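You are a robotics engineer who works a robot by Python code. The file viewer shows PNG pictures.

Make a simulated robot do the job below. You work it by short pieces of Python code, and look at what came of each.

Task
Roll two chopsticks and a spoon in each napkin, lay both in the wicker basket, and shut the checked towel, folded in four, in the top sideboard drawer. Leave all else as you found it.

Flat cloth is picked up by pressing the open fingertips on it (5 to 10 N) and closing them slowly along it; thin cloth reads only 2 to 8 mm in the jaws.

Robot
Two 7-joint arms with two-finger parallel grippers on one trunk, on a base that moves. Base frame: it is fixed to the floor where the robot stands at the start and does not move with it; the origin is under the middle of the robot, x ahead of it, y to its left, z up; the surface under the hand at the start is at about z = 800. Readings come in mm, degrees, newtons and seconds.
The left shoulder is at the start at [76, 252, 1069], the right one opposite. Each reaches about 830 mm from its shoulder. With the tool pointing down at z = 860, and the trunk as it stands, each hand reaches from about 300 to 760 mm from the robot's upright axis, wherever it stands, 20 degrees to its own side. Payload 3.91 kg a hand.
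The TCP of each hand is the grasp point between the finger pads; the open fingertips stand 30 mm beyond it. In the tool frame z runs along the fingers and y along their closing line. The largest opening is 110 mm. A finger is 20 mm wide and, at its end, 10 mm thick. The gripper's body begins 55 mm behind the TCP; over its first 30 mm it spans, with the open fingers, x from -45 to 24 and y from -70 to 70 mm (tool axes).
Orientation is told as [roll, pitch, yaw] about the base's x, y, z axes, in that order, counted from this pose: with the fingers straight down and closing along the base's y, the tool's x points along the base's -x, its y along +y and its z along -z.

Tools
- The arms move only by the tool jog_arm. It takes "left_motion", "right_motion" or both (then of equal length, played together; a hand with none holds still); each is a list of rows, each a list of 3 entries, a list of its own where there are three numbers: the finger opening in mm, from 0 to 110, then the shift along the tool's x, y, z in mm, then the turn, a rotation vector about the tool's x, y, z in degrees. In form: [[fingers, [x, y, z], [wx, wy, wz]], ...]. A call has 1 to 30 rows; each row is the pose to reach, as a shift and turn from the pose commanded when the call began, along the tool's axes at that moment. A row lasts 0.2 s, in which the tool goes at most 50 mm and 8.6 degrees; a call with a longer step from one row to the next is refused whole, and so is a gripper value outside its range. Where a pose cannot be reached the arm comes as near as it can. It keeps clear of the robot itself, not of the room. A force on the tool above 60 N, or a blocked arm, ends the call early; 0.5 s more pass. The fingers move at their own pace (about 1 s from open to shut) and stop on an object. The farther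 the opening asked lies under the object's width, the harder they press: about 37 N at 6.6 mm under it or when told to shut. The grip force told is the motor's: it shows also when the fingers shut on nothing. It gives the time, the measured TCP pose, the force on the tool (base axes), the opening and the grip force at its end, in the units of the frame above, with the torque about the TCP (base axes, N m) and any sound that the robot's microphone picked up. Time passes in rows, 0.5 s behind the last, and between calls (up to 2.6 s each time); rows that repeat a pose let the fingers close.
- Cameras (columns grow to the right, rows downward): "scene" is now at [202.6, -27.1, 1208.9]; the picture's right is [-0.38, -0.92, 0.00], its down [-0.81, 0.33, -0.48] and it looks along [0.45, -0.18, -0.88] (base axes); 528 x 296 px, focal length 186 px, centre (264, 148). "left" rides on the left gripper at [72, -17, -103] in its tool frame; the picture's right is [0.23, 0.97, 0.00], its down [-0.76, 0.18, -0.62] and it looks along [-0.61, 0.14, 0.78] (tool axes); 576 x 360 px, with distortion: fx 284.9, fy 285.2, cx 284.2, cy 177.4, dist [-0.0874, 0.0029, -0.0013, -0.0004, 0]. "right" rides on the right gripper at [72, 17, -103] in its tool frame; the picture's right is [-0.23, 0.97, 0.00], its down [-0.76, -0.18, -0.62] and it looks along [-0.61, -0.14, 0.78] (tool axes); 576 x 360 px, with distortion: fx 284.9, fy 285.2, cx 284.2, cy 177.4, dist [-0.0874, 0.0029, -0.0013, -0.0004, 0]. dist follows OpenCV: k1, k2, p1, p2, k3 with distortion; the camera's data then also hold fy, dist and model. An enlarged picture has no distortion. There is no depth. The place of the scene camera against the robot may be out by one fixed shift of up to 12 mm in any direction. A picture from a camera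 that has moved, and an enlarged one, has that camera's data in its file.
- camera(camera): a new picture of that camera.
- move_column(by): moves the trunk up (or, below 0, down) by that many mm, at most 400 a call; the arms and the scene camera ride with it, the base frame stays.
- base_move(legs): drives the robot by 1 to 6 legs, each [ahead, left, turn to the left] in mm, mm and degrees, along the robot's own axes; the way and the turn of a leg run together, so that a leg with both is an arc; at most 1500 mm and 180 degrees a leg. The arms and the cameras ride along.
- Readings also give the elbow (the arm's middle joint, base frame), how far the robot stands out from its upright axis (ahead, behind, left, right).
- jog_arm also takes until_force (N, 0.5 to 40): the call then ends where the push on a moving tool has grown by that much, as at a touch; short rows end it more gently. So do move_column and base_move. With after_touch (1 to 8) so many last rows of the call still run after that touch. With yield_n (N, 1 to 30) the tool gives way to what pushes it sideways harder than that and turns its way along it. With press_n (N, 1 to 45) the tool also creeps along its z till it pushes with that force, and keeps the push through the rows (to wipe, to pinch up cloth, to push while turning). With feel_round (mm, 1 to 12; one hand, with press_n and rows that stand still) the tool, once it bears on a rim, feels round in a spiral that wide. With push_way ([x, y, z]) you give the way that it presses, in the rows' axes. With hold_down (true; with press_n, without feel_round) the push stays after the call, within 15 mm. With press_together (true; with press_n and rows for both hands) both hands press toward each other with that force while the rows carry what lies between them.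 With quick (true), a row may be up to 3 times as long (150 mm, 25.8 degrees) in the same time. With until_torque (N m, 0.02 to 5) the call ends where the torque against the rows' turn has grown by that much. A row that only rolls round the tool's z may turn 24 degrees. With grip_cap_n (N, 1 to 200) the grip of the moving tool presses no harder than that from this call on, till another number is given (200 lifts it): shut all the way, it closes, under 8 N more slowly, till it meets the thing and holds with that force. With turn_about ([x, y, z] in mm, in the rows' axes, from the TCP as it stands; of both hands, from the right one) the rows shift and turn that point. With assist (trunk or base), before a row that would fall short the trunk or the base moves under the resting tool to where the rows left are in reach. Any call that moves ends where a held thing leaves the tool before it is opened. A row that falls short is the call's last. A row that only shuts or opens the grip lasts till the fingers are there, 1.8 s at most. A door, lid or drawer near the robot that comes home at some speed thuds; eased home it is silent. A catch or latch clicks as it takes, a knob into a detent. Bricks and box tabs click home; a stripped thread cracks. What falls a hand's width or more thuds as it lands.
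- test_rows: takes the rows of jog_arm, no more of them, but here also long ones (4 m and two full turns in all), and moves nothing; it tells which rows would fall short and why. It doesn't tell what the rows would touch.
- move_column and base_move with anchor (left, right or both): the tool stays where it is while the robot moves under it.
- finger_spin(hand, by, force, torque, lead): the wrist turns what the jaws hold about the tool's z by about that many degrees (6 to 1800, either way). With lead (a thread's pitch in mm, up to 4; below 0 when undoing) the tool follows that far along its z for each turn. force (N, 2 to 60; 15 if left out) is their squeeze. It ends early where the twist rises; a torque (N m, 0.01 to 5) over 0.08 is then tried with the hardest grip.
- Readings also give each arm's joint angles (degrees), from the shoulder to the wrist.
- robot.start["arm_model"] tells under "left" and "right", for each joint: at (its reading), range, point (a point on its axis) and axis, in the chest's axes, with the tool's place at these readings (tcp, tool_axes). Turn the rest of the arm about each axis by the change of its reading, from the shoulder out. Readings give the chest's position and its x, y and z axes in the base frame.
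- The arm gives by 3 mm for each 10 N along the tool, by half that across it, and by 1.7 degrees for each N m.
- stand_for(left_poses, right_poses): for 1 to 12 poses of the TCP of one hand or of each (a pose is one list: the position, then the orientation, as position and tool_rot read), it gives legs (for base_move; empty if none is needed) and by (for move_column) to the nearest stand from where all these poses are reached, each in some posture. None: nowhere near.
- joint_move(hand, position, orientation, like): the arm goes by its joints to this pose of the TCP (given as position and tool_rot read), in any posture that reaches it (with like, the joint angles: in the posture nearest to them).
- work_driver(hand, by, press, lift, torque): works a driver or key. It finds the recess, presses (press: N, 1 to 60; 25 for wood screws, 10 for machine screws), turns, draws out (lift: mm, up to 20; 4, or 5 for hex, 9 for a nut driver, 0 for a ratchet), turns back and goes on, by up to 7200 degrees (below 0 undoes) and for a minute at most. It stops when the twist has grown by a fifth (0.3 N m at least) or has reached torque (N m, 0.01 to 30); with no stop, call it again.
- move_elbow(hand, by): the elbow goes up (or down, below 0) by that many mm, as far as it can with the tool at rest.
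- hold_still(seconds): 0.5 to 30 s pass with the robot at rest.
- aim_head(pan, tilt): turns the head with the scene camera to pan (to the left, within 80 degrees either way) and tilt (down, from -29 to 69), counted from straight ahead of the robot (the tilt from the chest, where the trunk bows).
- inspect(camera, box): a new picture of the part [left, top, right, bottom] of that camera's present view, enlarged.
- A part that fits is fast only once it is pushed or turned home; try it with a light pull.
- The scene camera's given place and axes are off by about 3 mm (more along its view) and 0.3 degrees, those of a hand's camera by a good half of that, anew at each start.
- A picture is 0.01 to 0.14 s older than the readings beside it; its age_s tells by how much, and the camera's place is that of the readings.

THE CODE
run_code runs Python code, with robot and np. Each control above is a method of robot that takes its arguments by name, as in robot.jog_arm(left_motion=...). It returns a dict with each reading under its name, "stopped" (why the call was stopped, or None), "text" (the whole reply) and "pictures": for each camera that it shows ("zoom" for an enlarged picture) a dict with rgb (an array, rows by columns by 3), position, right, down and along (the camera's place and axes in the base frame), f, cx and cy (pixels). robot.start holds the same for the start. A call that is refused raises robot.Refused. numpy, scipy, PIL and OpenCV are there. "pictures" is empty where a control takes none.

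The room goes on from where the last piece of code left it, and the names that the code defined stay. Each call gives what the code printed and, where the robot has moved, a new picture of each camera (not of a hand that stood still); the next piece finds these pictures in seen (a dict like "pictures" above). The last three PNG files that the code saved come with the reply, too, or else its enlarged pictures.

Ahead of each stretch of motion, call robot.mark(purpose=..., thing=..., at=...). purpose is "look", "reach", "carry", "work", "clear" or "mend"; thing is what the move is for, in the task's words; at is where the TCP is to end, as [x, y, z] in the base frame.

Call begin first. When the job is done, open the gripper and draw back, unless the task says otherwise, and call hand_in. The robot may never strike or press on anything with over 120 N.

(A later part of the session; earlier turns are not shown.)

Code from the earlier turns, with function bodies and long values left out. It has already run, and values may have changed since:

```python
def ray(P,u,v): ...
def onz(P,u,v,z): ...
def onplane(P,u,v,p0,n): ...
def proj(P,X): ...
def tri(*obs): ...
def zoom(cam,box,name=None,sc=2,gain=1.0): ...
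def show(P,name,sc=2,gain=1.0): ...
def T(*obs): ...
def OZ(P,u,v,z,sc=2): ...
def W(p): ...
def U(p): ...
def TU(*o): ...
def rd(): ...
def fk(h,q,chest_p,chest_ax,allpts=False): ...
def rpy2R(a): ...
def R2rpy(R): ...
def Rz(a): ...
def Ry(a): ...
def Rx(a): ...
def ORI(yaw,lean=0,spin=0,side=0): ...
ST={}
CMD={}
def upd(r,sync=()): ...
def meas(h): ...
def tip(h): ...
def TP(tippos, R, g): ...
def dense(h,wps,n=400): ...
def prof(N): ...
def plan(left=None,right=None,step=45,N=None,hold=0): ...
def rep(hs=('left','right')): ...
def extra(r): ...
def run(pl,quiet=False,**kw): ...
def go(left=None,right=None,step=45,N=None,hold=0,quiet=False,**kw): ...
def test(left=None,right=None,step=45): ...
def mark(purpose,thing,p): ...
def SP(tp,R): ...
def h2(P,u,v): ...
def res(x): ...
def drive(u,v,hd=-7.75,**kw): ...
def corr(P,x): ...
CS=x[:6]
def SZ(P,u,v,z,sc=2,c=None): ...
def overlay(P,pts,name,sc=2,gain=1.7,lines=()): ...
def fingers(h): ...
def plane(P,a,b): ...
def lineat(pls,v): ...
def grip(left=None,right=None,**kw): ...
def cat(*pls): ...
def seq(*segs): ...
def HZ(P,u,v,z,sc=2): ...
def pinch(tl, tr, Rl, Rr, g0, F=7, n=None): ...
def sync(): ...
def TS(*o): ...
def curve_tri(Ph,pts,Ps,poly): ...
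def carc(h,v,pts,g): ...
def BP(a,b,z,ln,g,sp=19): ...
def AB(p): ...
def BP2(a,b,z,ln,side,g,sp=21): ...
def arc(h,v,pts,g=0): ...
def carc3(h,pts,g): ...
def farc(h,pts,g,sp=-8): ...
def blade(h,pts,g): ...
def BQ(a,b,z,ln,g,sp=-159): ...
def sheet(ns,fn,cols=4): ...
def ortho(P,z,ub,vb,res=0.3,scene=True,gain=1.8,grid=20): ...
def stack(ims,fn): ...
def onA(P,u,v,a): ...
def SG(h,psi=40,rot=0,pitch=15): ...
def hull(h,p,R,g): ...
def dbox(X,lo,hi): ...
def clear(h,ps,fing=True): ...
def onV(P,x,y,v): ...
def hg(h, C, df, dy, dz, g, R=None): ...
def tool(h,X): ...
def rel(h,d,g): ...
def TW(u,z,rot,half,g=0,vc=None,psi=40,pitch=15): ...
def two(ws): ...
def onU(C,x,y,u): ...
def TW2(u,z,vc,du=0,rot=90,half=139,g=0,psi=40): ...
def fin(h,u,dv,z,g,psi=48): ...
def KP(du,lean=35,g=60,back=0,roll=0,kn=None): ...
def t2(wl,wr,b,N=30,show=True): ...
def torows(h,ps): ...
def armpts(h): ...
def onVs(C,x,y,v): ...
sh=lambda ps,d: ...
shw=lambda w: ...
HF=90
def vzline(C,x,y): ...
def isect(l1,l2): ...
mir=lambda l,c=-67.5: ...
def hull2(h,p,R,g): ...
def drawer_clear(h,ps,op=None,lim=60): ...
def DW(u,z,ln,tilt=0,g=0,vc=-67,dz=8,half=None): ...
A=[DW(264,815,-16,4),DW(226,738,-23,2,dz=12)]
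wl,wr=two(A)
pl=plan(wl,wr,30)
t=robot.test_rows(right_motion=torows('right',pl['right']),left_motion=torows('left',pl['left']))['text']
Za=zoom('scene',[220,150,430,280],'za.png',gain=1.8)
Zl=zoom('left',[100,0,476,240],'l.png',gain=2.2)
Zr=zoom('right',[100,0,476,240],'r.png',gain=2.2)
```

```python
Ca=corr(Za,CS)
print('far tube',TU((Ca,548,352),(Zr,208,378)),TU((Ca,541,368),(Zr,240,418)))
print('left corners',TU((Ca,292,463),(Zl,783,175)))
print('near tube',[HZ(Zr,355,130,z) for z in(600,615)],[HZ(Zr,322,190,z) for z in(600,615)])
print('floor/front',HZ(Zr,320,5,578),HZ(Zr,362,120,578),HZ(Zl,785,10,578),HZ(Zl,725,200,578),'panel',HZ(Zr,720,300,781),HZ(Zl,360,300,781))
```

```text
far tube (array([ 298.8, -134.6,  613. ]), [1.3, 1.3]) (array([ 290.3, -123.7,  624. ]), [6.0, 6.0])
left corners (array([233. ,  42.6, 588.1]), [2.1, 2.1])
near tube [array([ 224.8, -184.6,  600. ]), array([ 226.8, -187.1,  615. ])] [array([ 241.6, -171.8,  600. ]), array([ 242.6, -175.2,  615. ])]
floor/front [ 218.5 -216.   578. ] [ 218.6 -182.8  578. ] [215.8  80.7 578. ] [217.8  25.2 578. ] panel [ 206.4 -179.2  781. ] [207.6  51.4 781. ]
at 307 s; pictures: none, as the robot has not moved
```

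```python
A=[DW(160,738,-24,2,dz=12)]
B=[DW(182,712,-20,2,dz=8),DW(235,700,-10,2,dz=7),DW(295,685,3,1,dz=7),DW(345,655,13,0,dz=7),DW(372,632,16,0,dz=7),DW(384,621,16,0,dz=7)]
wl,wr=two(A+B);pl=plan(wl,wr,N=30)
print(robot.test_rows(right_motion=torows('right',pl['right']),left_motion=torows('left',pl['left']))['text'])
keep={h:list(v) for h,v in CMD.items()}
CMD['left']=list(A[0][0]);CMD['right']=list(A[0][1])
wl,wr=two(B);pl=plan(wl,wr,N=90);print([drawer_clear(h,pl[h],op=275) for h in pl])
CMD.update(keep)
# shutting with the left hand from above
for v in(20,60,100):
  for ln in(-15,0):
    ws=[TP([200,v,840],ORI(-45,ln),0),TP([108,v,815],ORI(-20,ln),0),TP([108,v,750],ORI(0,ln),0),TP([300,v,750],ORI(0,10),0)]
    pl=plan(left=ws,N=24);print(v,ln,robot.test_rows(left_motion=torows('left',pl['left']))['text'][:170])
```

```text
every row is in reach
[{'front': (5, 0), 'sideL': (6, 89), 'floor': (40, 89), 'top': (2, 81)}, {'front': (5, 0), 'sideR': (13, 89), 'floor': (47, 89), 'top': (0, 82)}]
20 -15 left hand would fall short: row 12, 13, 14 (row 12: the arm would meet the robot's body; short by 3.0 mm and 1.0 degrees; another posture of the arm reaches the last pose
20 0 left hand would fall short: row 12, 13, 14, 15, 16, 17 (row 12: the arm would meet the robot's body; short by 22.0 mm and 4.0 degrees; another posture of the arm reaches 
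60 -15 left hand would fall short: row 13, 14 (row 13: the arm would meet the robot's body; short by 17.0 mm and 6.0 degrees; another posture of the arm reaches the last pose; w
60 0 left hand would fall short: row 12, 13, 14, 15, 16, 17 (row 12: the arm would meet the robot's body; short by 21.0 mm and 4.0 degrees; another posture of the arm reaches 
100 -15 left hand would fall short: row 13, 14 (row 13: the arm would meet the robot's body; short by 16.0 mm and 6.0 degrees; another posture of the arm reaches the last pose; w
100 0 left hand would fall short: row 12, 13, 14, 15, 16, 17 (row 12: the arm would meet the robot's body; short by 20.0 mm and 4.0 degrees; another posture of the arm reaches
at 307 s; pictures: scene
```

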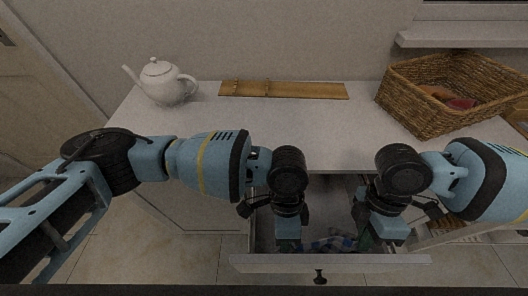

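```python
wl,wr=two(A)
mark('work','top sideboard drawer',wr[-1][0])
r=go(wl,wr,N=4,until_force=12)
Za=zoom('scene',[200,160,450,296],'za.png',gain=1.8);Za['hd']=ST['robot x, y, heading'][2]
Zl=zoom('left',[100,0,476,240],'l.png',gain=2.2)
Zr=zoom('right',[100,0,476,240],'r.png',gain=2.2)
```

```text
>> left joints allow a turn about the tool's z of: [180.0, -150.0] | right joints allow a turn about the tool's z of: [180.0, -160.0]
left: tip [160.   23.5 737.4] dcmd [0. 0. 0.] F [-0.1 -0.4 -1. ] w 3.1 g 37.5 elbow [310.8 334.  946. ] q [101.3, 8.7, -95.6, 114.5, 90.3, -82.0, 15.6]
right: tip [ 160.3 -155.7  751.4] dcmd [0. 0. 0.] F [ 2.9 -1.9  0.2] w 3.1 g 36.6 elbow [ 186.8 -459.9  999.9] q [103.4, 58.9, -96.5, 140.0, 90.8, -84.9, -8.8]
t 309.8 stopped None chest [-8.5, 62.3, 1077.2]
at 310 s; pictures: scene, right, left, za.png, l.png, r.png
```

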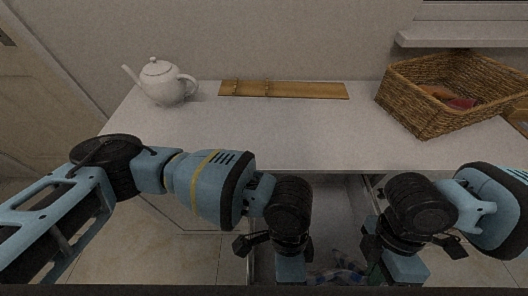

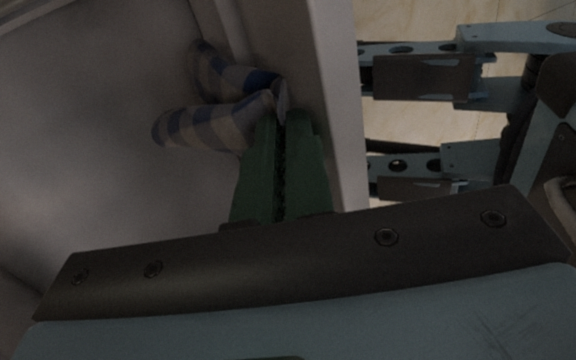

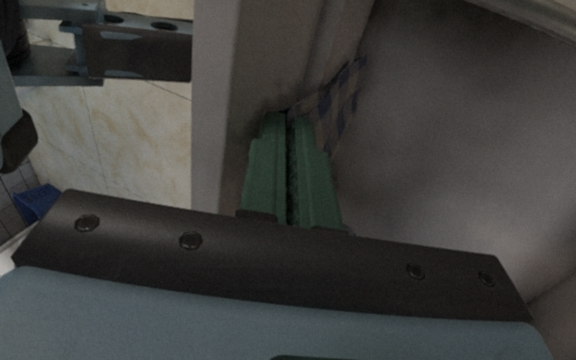

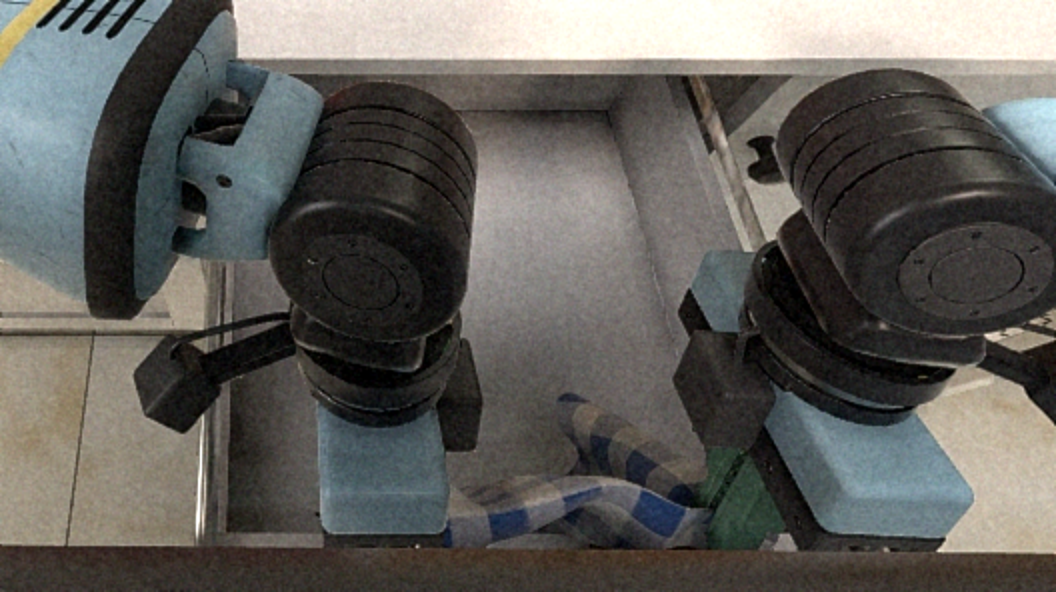

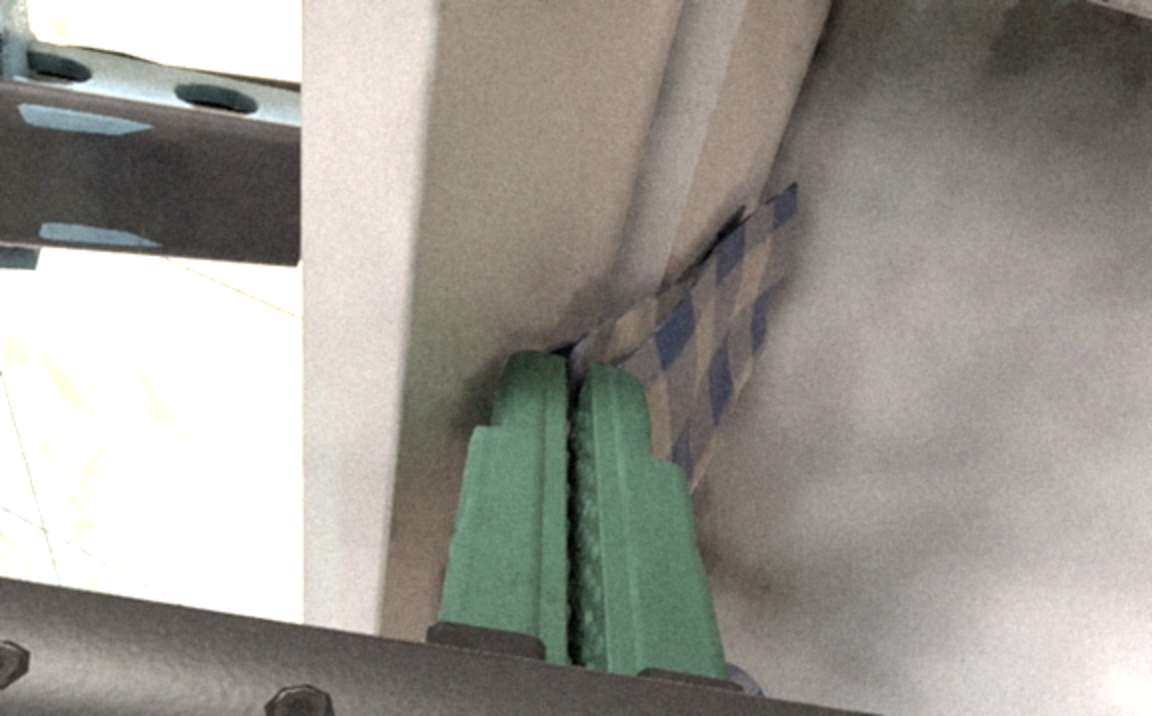

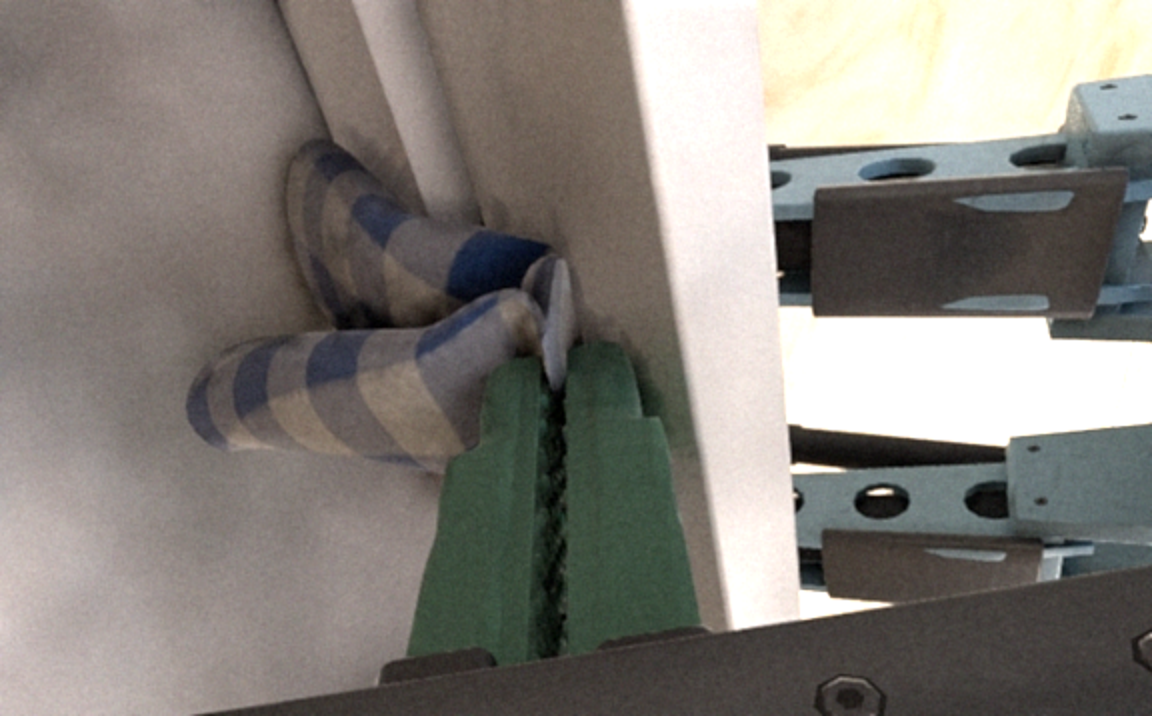

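```python
OPEN=277
B1=[DW(184,724,-23,2,dz=8),DW(202,704,-19,2,dz=6),DW(255,693,-8,1,dz=6),DW(305,680,3,1,dz=6)]
wl,wr=two(B1);pl=plan(wl,wr,18)
print(len(pl['left']),[drawer_clear(h,pl[h]) for h in pl])
mark('carry','checked towel',wr[-1][0])
r=run(pl)
Za=zoom('scene',[200,160,450,296],'za.png',gain=1.8);Za['hd']=ST['robot x, y, heading'][2]
Zl=zoom('left',[100,0,476,240],'l.png',gain=2.2)
Zr=zoom('right',[100,0,476,240],'r.png',gain=2.2)
```

```text
12 [{'front': (14, 0), 'top': (33, 11)}, {'front': (14, 0), 'top': (33, 11)}]
  >> left joints allow a turn about the tool's z of: [190.0, -190.0] | right joints allow a turn about the tool's z of: [190.0, -170.0]
left: tip [304.8  22.8 679.9] dcmd [-0.3 -0.2 -0.2] F [0.  0.  0.5] w 3.1 g 37.2 elbow [317.7 326.8 965.9] q [105.3, 7.4, -103.4, 103.7, 66.6, -79.0, 10.4]
right: tip [ 304.5 -155.9  686.6] dcmd [-0.6  0.9  0.5] F [-0.2 -0.1  0. ] w 2.8 g 37.2 elbow [ 199.8 -445.1  982.9] q [100.0, 54.6, -98.1, 128.0, 60.7, -76.0, -12.3]
t 312.9 stopped None chest [-8.8, 62.6, 1078.4]
at 313 s; pictures: scene, right, left, za.png, l.png, r.png
```

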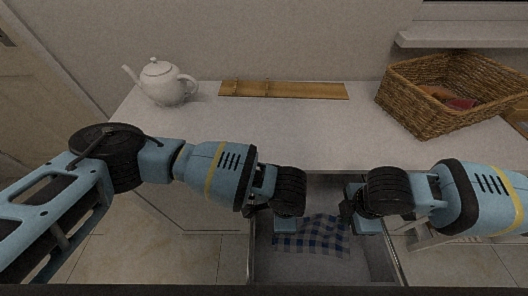

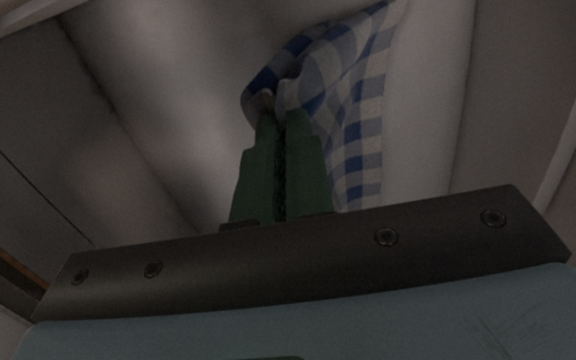

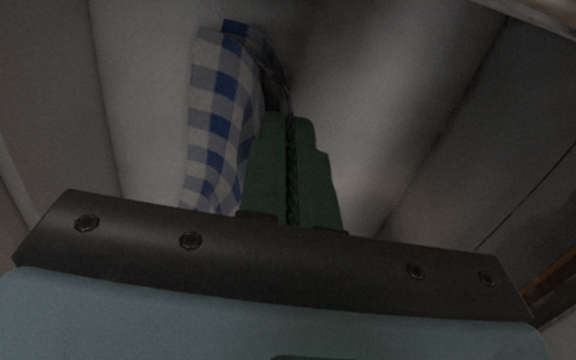

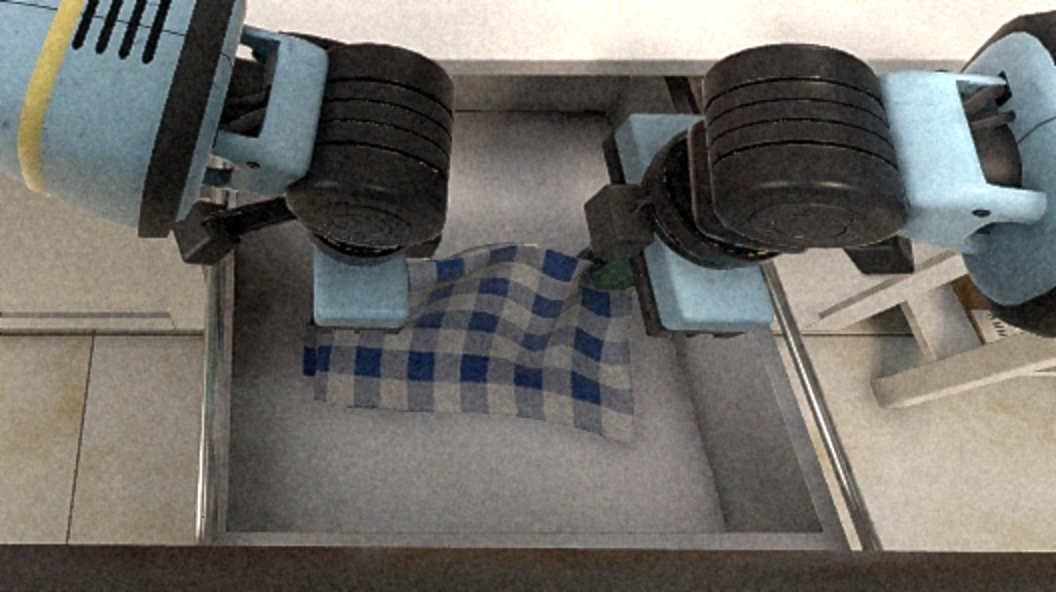

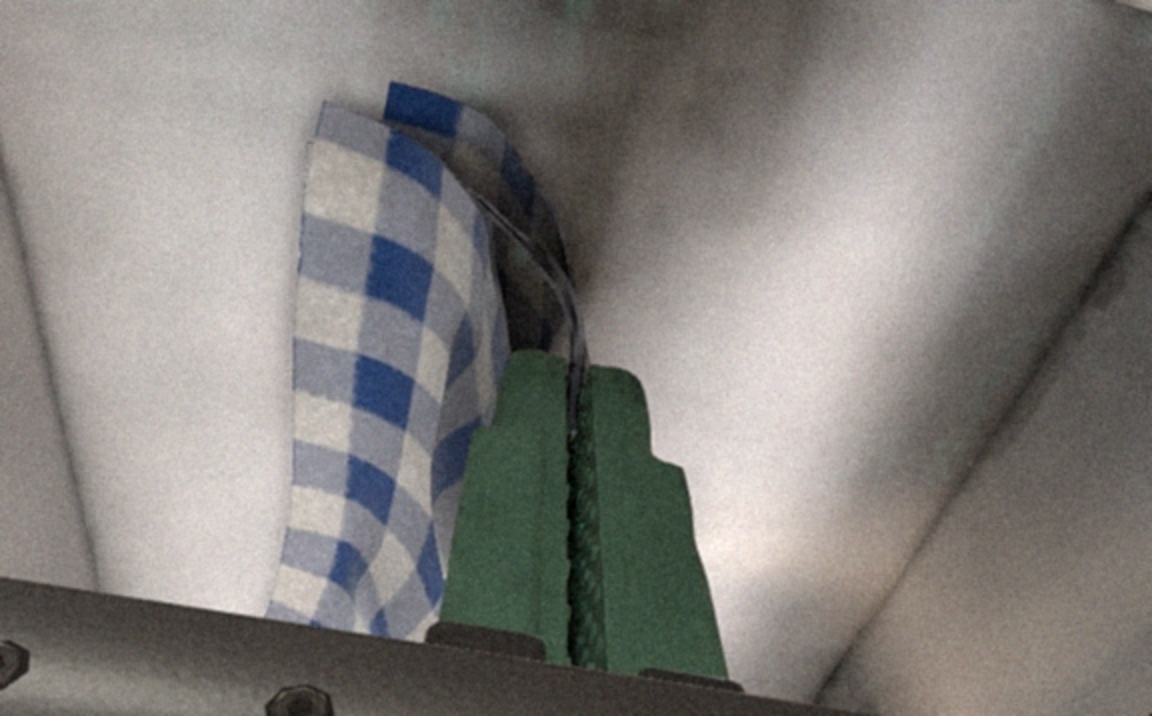

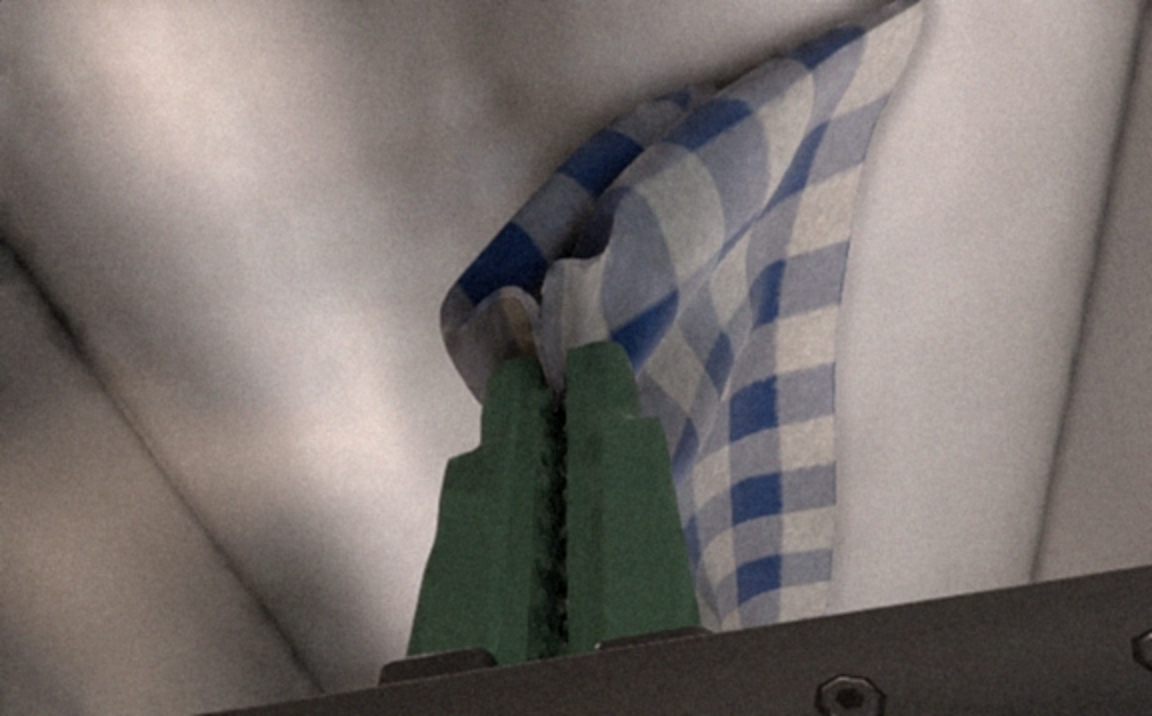

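```python
print([SZ(Za,x,y,583) for x,y in((314,400),(304,375),(480,414),(632,442))],'back wall',SZ(Za,540,110,578),'front wall',SZ(Za,500,533,697))
print(HZ(Zl,100,590,578),HZ(Zl,980,460,578),HZ(Zr,1040,570,578),HZ(Zr,150,470,578))
B2=[DW(332,655,11,0,dz=6),DW(356,634,14,0,dz=6),DW(374,620,15,0,dz=6)]
wl,wr=two(B2);pl=plan(wl,wr,N=40);print([drawer_clear(h,pl[h]) for h in pl])
pl=plan(wl,wr,18)
print(robot.test_rows(right_motion=torows('right',pl['right']),left_motion=torows('left',pl['left']))['text'])
```

```text
[array([235.7,  40.5, 583. ]), array([252.2,  47.4, 583. ]), array([227.3, -80.2, 583. ]), array([ 210.2, -186.3,  583. ])] back wall [ 475.7 -175.9  578. ] front wall [153.  -55.1 697. ]
[ 161.6 -153.8  578. ] [479.1 -29.1 578. ] [155.3  19.2 578. ] [487.2 -97.1 578. ]
[{'sideL': (7, 39), 'floor': (39, 39), 'top': (9, 31)}, {'sideR': (13, 39), 'floor': (45, 39), 'top': (5, 34)}]
every row is in reach
at 313 s; pictures: scene
```

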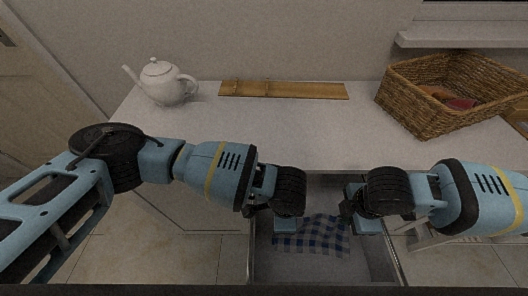

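```python
B2=[DW(329,655,11,0,dz=6),DW(352,634,15,0,dz=6),DW(370,619,15,0,dz=6)]
wl,wr=two(B2);pl=plan(wl,wr,N=40);print([drawer_clear(h,pl[h]) for h in pl])
mark('carry','checked towel',wr[-1][0])
r=go(wl,wr,step=20,until_force=8)
Za=zoom('scene',[200,160,450,296],'za.png',gain=1.8);Za['hd']=ST['robot x, y, heading'][2]
Zl=zoom('left',[0,0,576,300],'l.png',gain=2.4)
Zr=zoom('right',[0,0,576,300],'r.png',gain=2.4)
```

```text
[{'sideL': (6, 39), 'floor': (38, 39), 'top': (13, 34)}, {'sideR': (12, 39), 'floor': (44, 39), 'top': (8, 34)}]
  >> left joints allow a turn about the tool's z of: [200.0, -220.0] | right joints allow a turn about the tool's z of: [260.0, -190.0]
left: tip [369.3  22.2 619.6] dcmd [0. 0. 0.] F [0.3 0.2 1. ] w 3.1 g 37.0 elbow [311.3 308.9 946. ] q [102.4, 4.2, -110.2, 92.1, 53.0, -72.4, 9.8]
right: tip [ 369.  -155.8  625.5] dcmd [0. 0. 0.] F [-0.3 -0.2  0. ] w 2.8 g 37.1 elbow [ 210.2 -424.5  953.1] q [95.0, 49.4, -101.3, 116.4, 43.1, -67.1, -10.3]
t 316.9 stopped None chest [-8.8, 62.6, 1077.7]
at 317 s; pictures: scene, right, left, za.png, l.png, r.png
```

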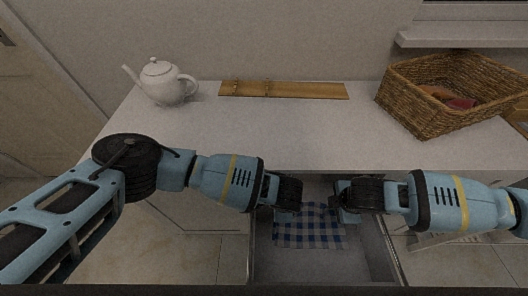

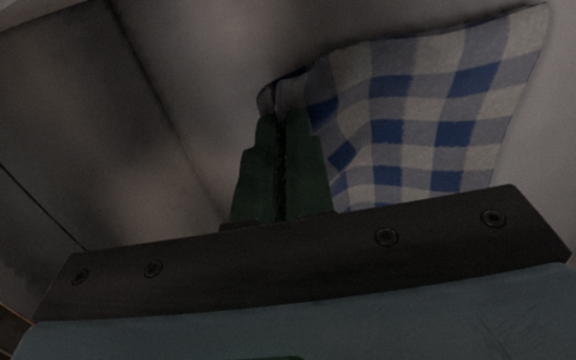

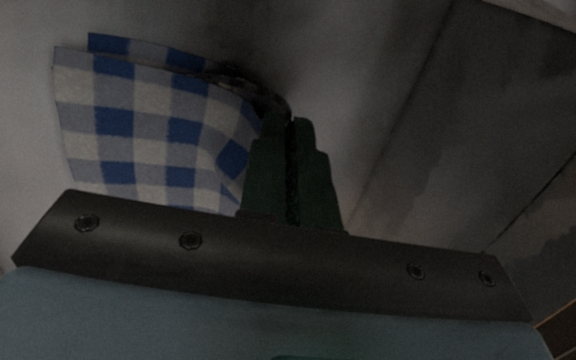

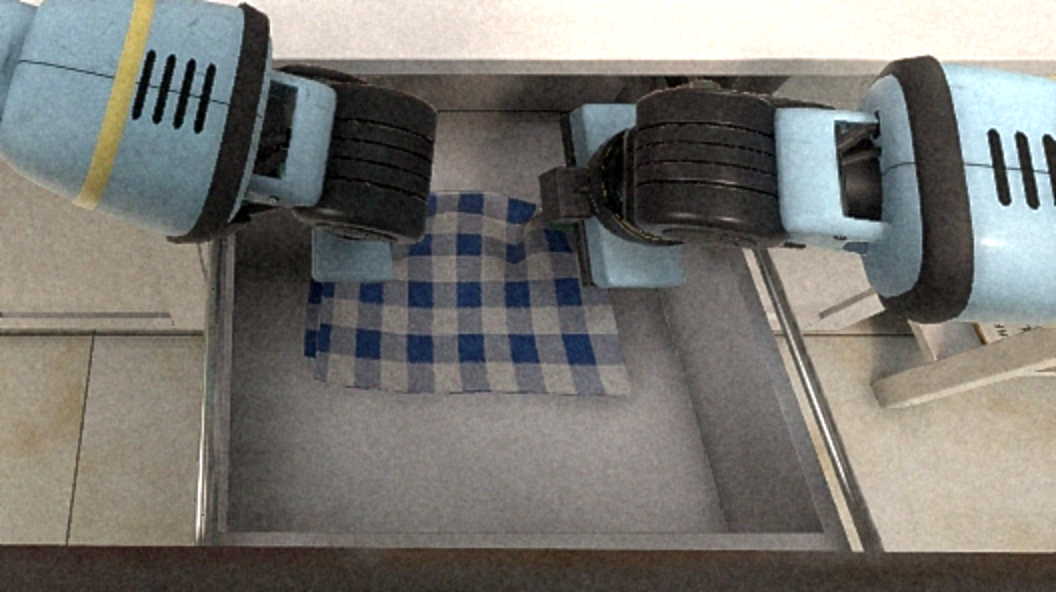

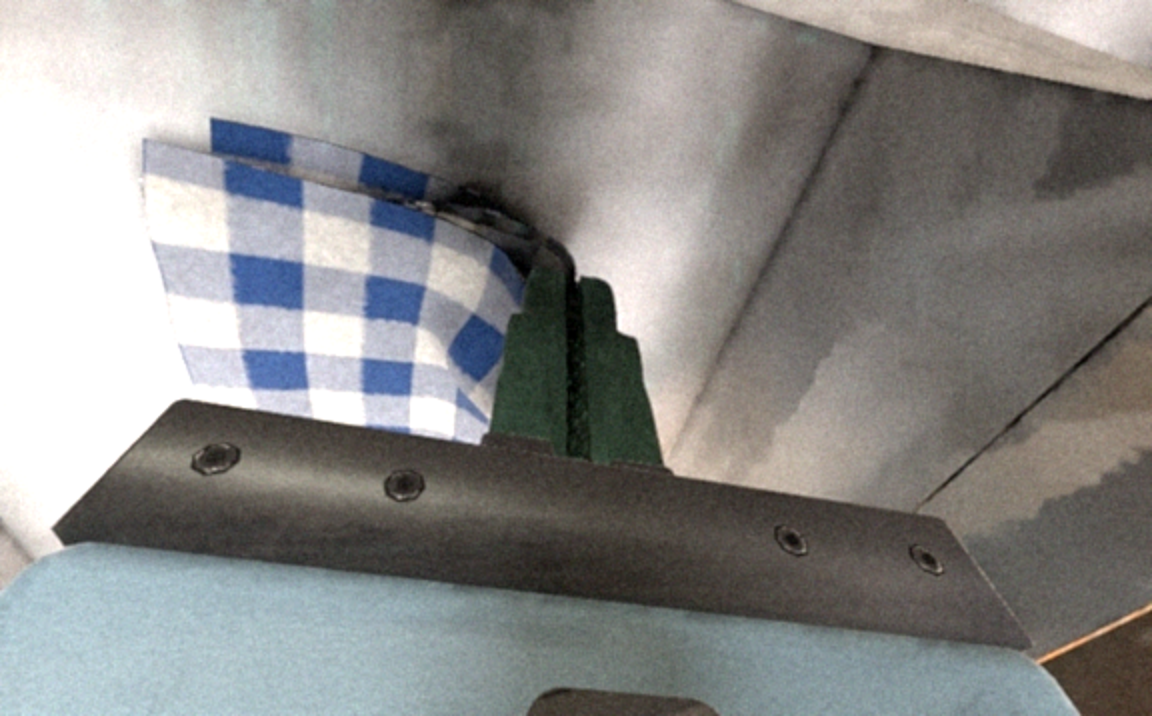

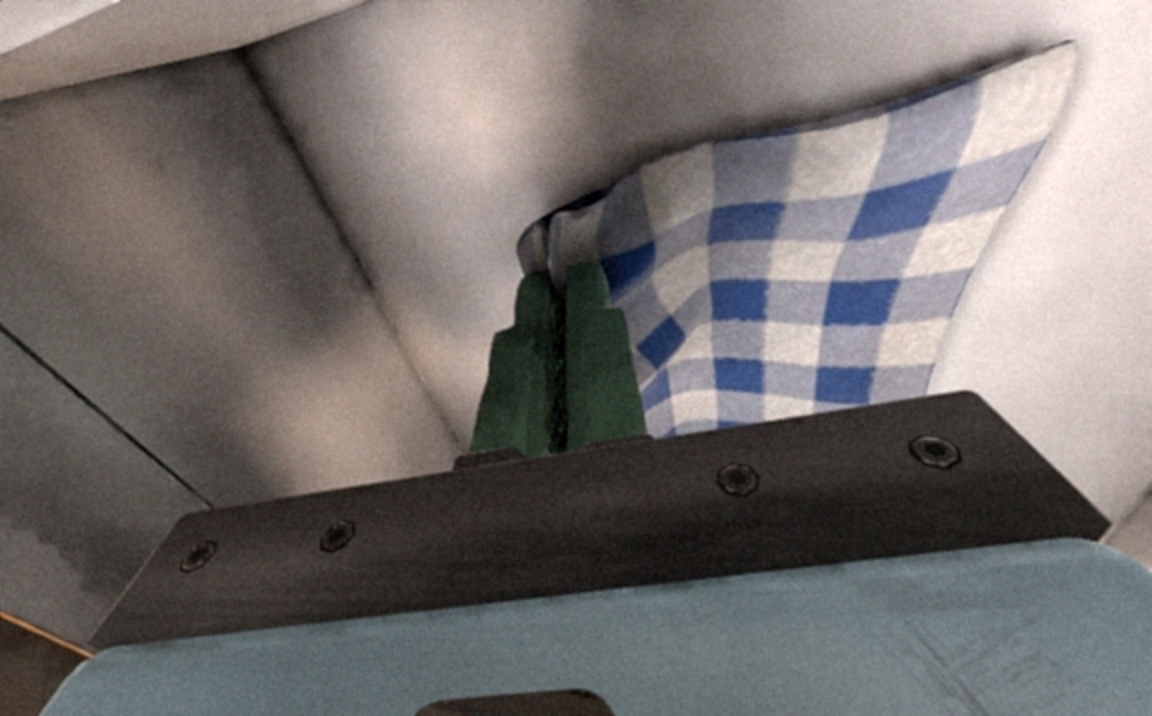

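```python
wl,wr=two([DW(374,619,16,0,g=44,dz=6)])
print([drawer_clear(h,[w[0]]) for h,w in(('left',wl),('right',wr))])
mark('clear','checked towel',wr[-1][0])
r=run({'left':[DW(372,619,15.5,0,g=20,dz=6)[0],wl[0],wl[0]],'right':[DW(372,619,15.5,0,g=20,dz=6)[1],wr[0],wr[0]]})
Za=zoom('scene',[200,160,450,296],'za.png',gain=1.8);Za['hd']=ST['robot x, y, heading'][2]
Zl=zoom('left',[0,0,576,300],'l.png',gain=2.4)
Zr=zoom('right',[0,0,576,300],'r.png',gain=2.4)
```

```text
[{'sideL': (4, 0), 'floor': (32, 0), 'top': (17, 0)}, {'sideR': (10, 0), 'floor': (38, 0), 'top': (11, 0)}]
  >> left joints allow a turn about the tool's z of: [190.0, -220.0] | right joints allow a turn about the tool's z of: [260.0, -190.0]
left: tip [374.   23.1 618.7] dcmd [-0.1  0.  -0.3] F [-0.   0.1  1.3] w 43.7 g 0.0 elbow [311.3 308.8 945.1] q [102.3, 4.1, -110.4, 91.8, 51.6, -72.5, 10.8]
right: tip [ 374.  -156.6  625. ] dcmd [-0.1  0.5 -0. ] F [-0.1 -0.1 -0.4] w 44.2 g 0.0 elbow [ 211.1 -423.5  951.9] q [94.7, 49.2, -101.2, 116.1, 41.6, -67.3, -9.6]
t 317.7 stopped None chest [-8.8, 62.6, 1077.7]
at 318 s; pictures: scene, right, left, za.png, l.png, r.png
```

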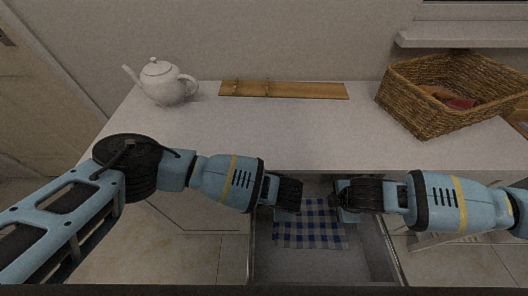

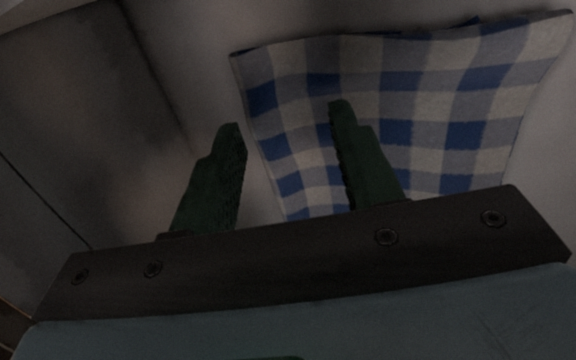

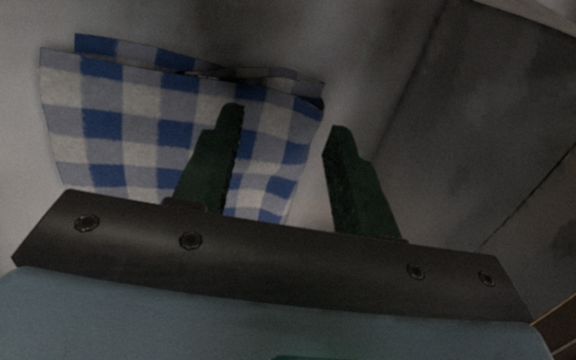

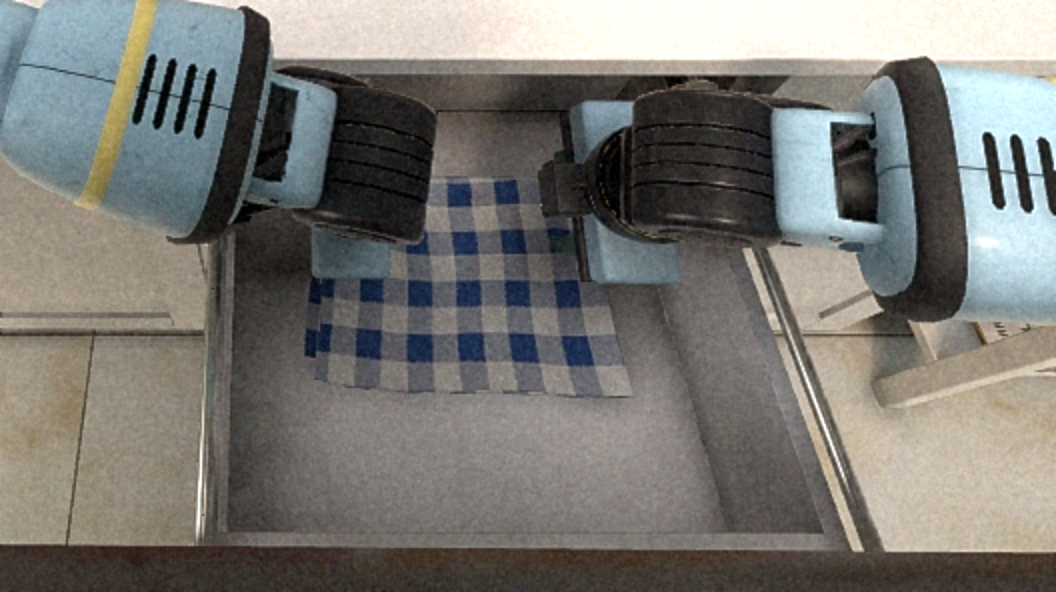

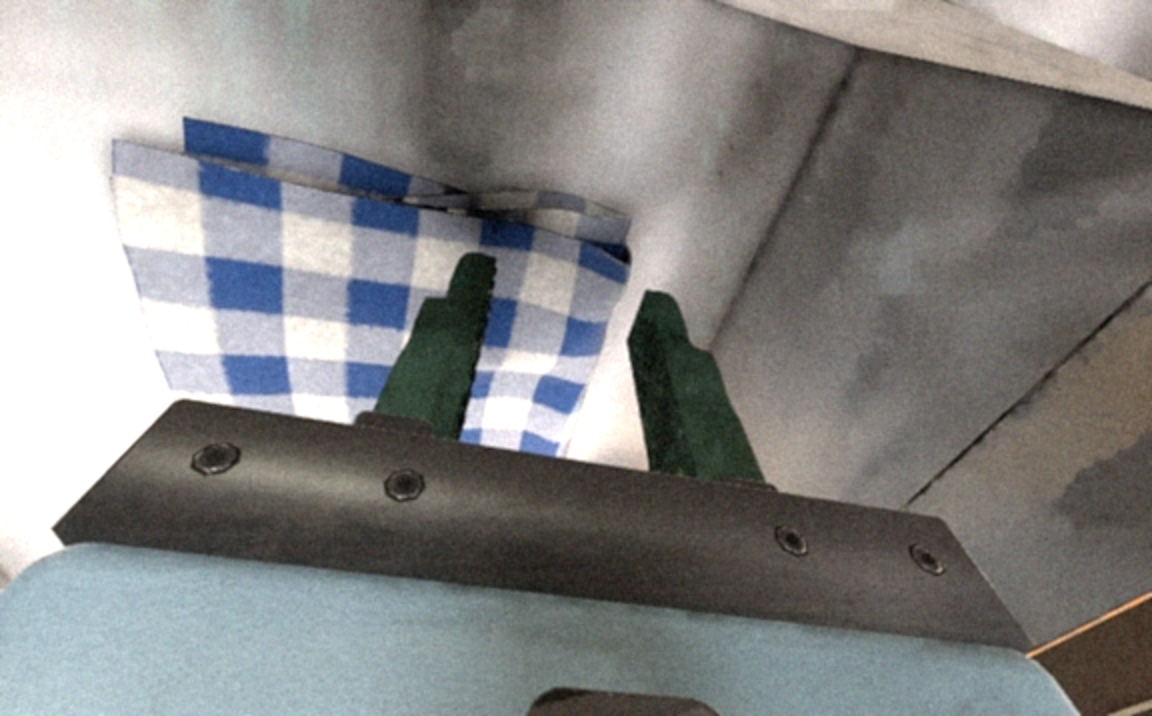

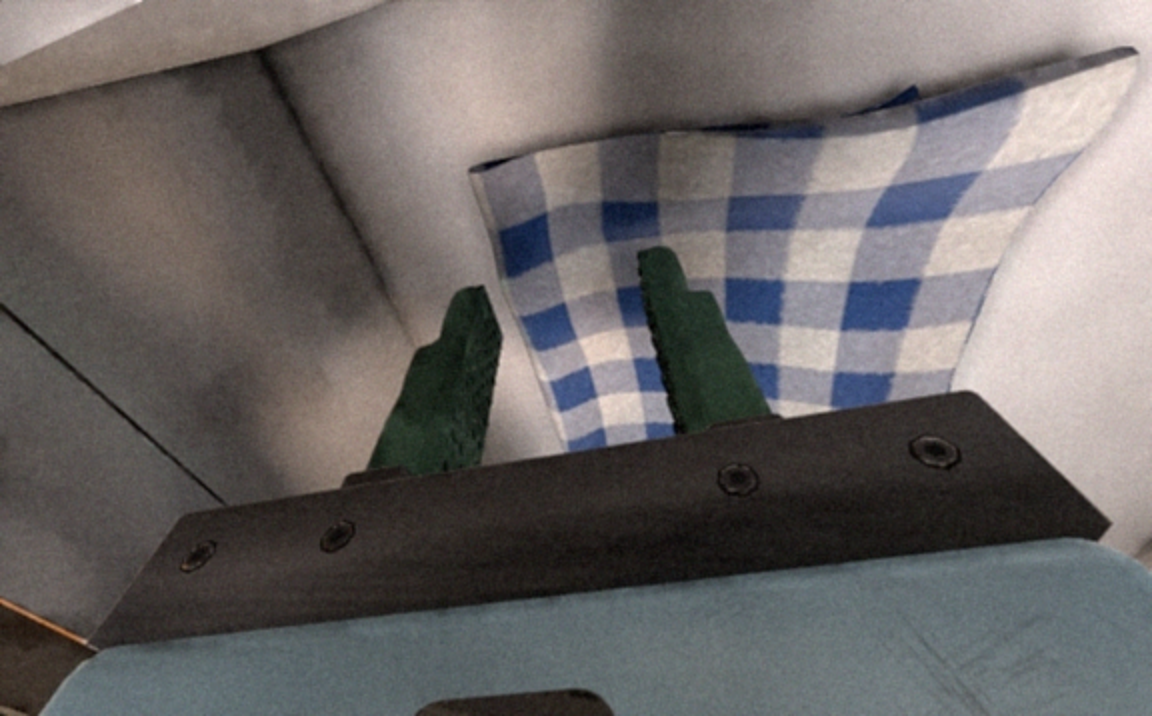

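```python
Zr=zoom('right',[230,0,576,140],'r.png',gain=2.8)
Zl=zoom('left',[30,10,350,160],'l.png',gain=2.8)
Zq=zoom('scene',[265,190,365,260],'zq.png',gain=2.4);Zq['hd']=ST['robot x, y, heading'][2]
```

```text
at 318 s; pictures: r.png, l.png, zq.png
```

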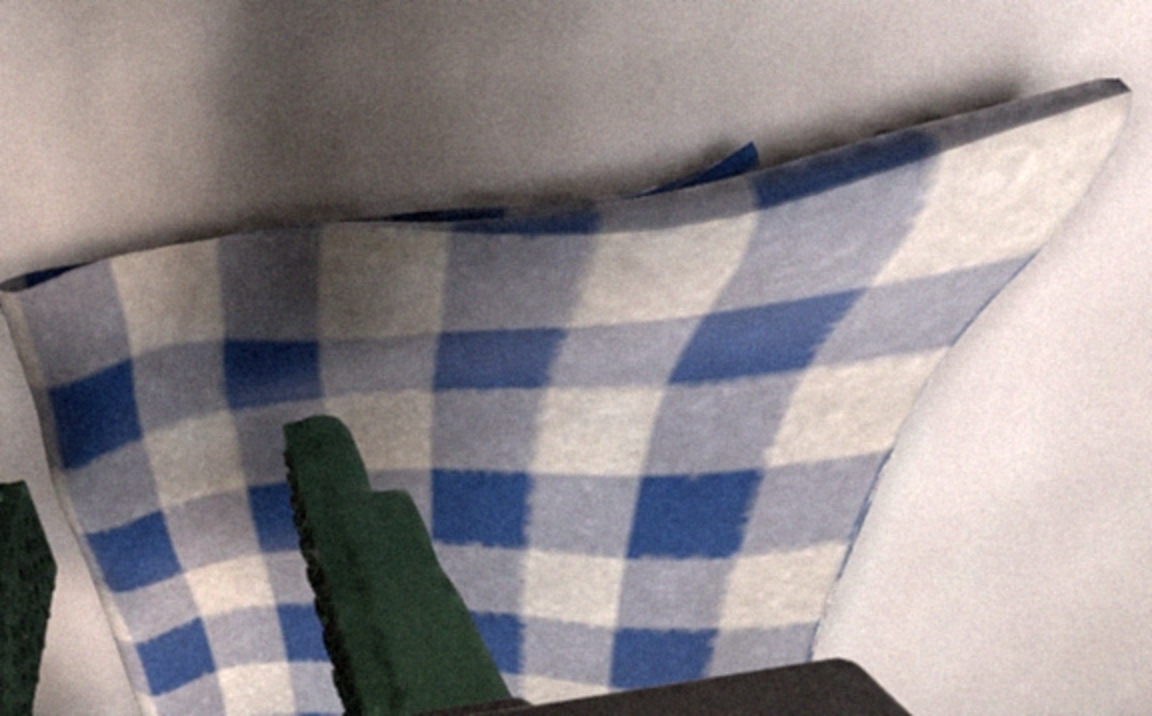

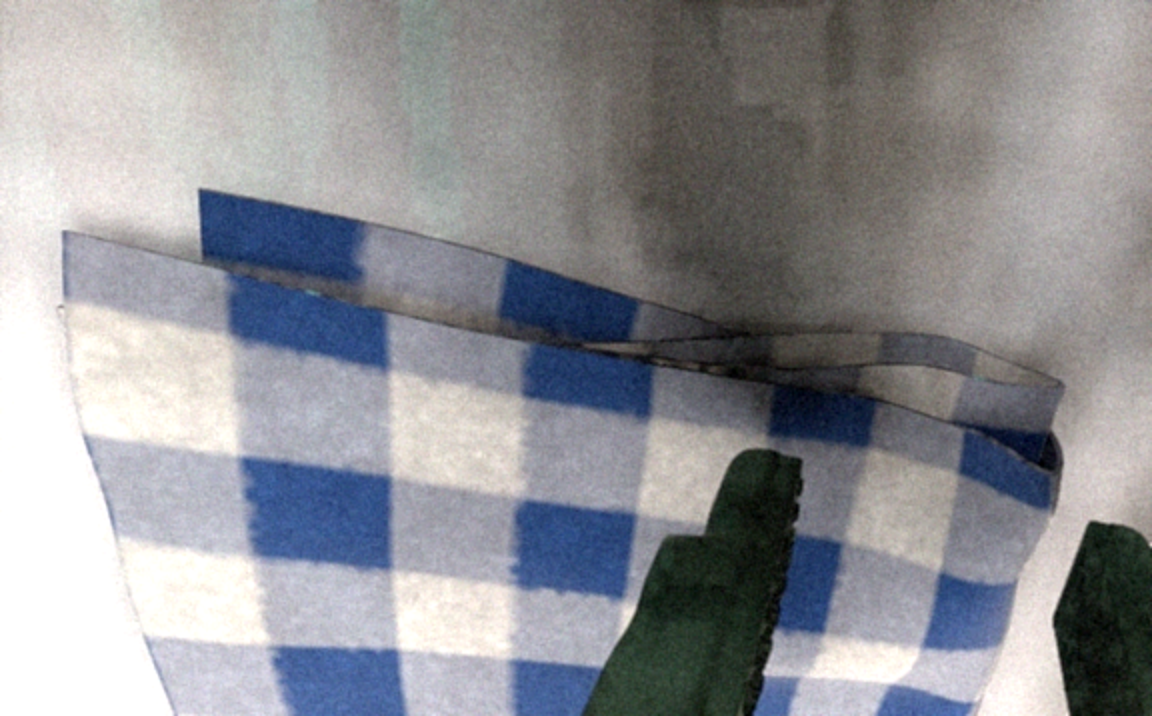

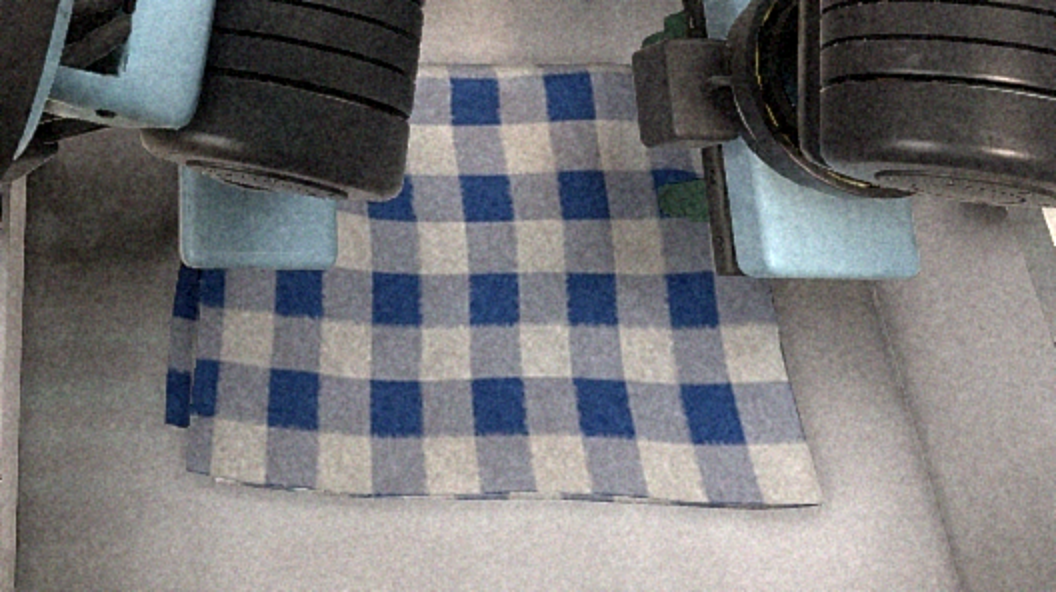

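```python
LP=lambda u,z,ln,g=0,v=15:TP([u,v,z],ORI(-90,ln),g)
outL=[LP(352,640,15,40,23),LP(318,690,10,30,23),LP(275,770,0,15,23),LP(190,815,-16,0,20),LP(108,808,-24),LP(94,760,-24)]
RP=lambda u,z,ln,g=44,v=-157:TP([u,v,z],ORI(90,ln),g)
outR=[RP(352,646,15),RP(318,696,10),RP(300,776,2),RP(310,840,-2,50,-185),RP(335,885,0,60,-230)]
push=[LP(180,752,-6),LP(290,742,22),LP(362,735,42)]
pl=plan(outL,outR,N=90);print([drawer_clear(h,pl[h][2:]) for h in pl],clear('right',pl['right'][30:]))
pl=plan(outL,outR,40);print(len(pl['left']))
print(robot.test_rows(right_motion=torows('right',pl['right']),left_motion=torows('left',pl['left']))['text'])
pl2=plan(outL+push+[LP(399,735,42)],None,N=30)
print(robot.test_rows(left_motion=torows('left',pl2['left']))['text'])
print(drawer_clear('left',[LP(396,735,42)],op=0))
```

```text
[{'front': (10, 85), 'sideL': (13, 0), 'floor': (41, 0), 'top': (10, 1)}, {'sideR': (17, 0), 'floor': (45, 0), 'top': (6, 0)}] {'table': (32, 0)}
12
every row is in reach
every row is in reach
{'front': (1, 0), 'top': (13, 0)}
at 318 s; pictures: scene
```

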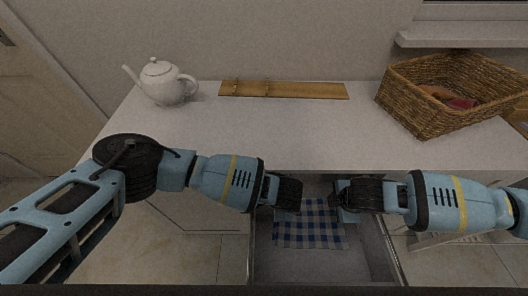

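```python
outL=[LP(350,632,15,40,23),LP(322,665,12,34,23),LP(298,715,6,25,23),LP(265,778,-2,12,23),LP(190,818,-16,0,20),LP(110,812,-24),LP(96,762,-24)]
outR=[RP(350,638,15),RP(322,671,12),RP(303,721,6),RP(298,782,1),RP(310,845,-2,50,-185),RP(335,885,0,60,-230)]
pl=plan(outL,outR,N=90);print([drawer_clear(h,pl[h][2:],op=274) for h in pl])
pl=plan(outL,outR,32)
t=robot.test_rows(right_motion=torows('right',pl['right']),left_motion=torows('left',pl['left']))['text'];print(t)
if t.startswith('every'):
    mark('reach','top sideboard drawer',outL[-1][0])
    r=run(pl)
Za=zoom('scene',[200,160,450,296],'za.png',gain=1.8);Za['hd']=ST['robot x, y, heading'][2]
Zl=zoom('left',[0,0,576,360],'l.png',gain=1.6)
Zr=zoom('right',[0,0,576,360],'r.png',gain=1.6)
```

```text
[{'front': (11, 85), 'sideL': (10, 0), 'floor': (38, 0), 'top': (14, 0)}, {'sideR': (15, 0), 'floor': (42, 0), 'top': (9, 0)}]
every row is in reach
  >> left joints allow a turn about the tool's z of: [200.0, -140.0] | right joints allow a turn about the tool's z of: [200.0, -140.0]
left: tip [ 95.1  15.  760.1] dcmd [-1.  -0.  -1.8] F [-0.1 -0.5 -1. ] w 0.0 g 28.7 elbow [309.9 295.6 944.9] q [101.0, 2.2, -96.2, 121.5, 89.2, -83.4, 29.5]
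right: tip [ 334.2 -229.6  885. ] dcmd [-1.   0.3 -0. ] F [ 0.1 -0.4 -0.1] w 58.2 g 0.0 elbow [ 160.9 -483.7 1071.1] q [121.6, 66.3, -82.2, 127.5, 94.3, -95.8, -28.6]
t 321.1 stopped None chest [-9.0, 62.6, 1078.1]
at 321 s; pictures: scene, right, left, za.png, l.png, r.png
```

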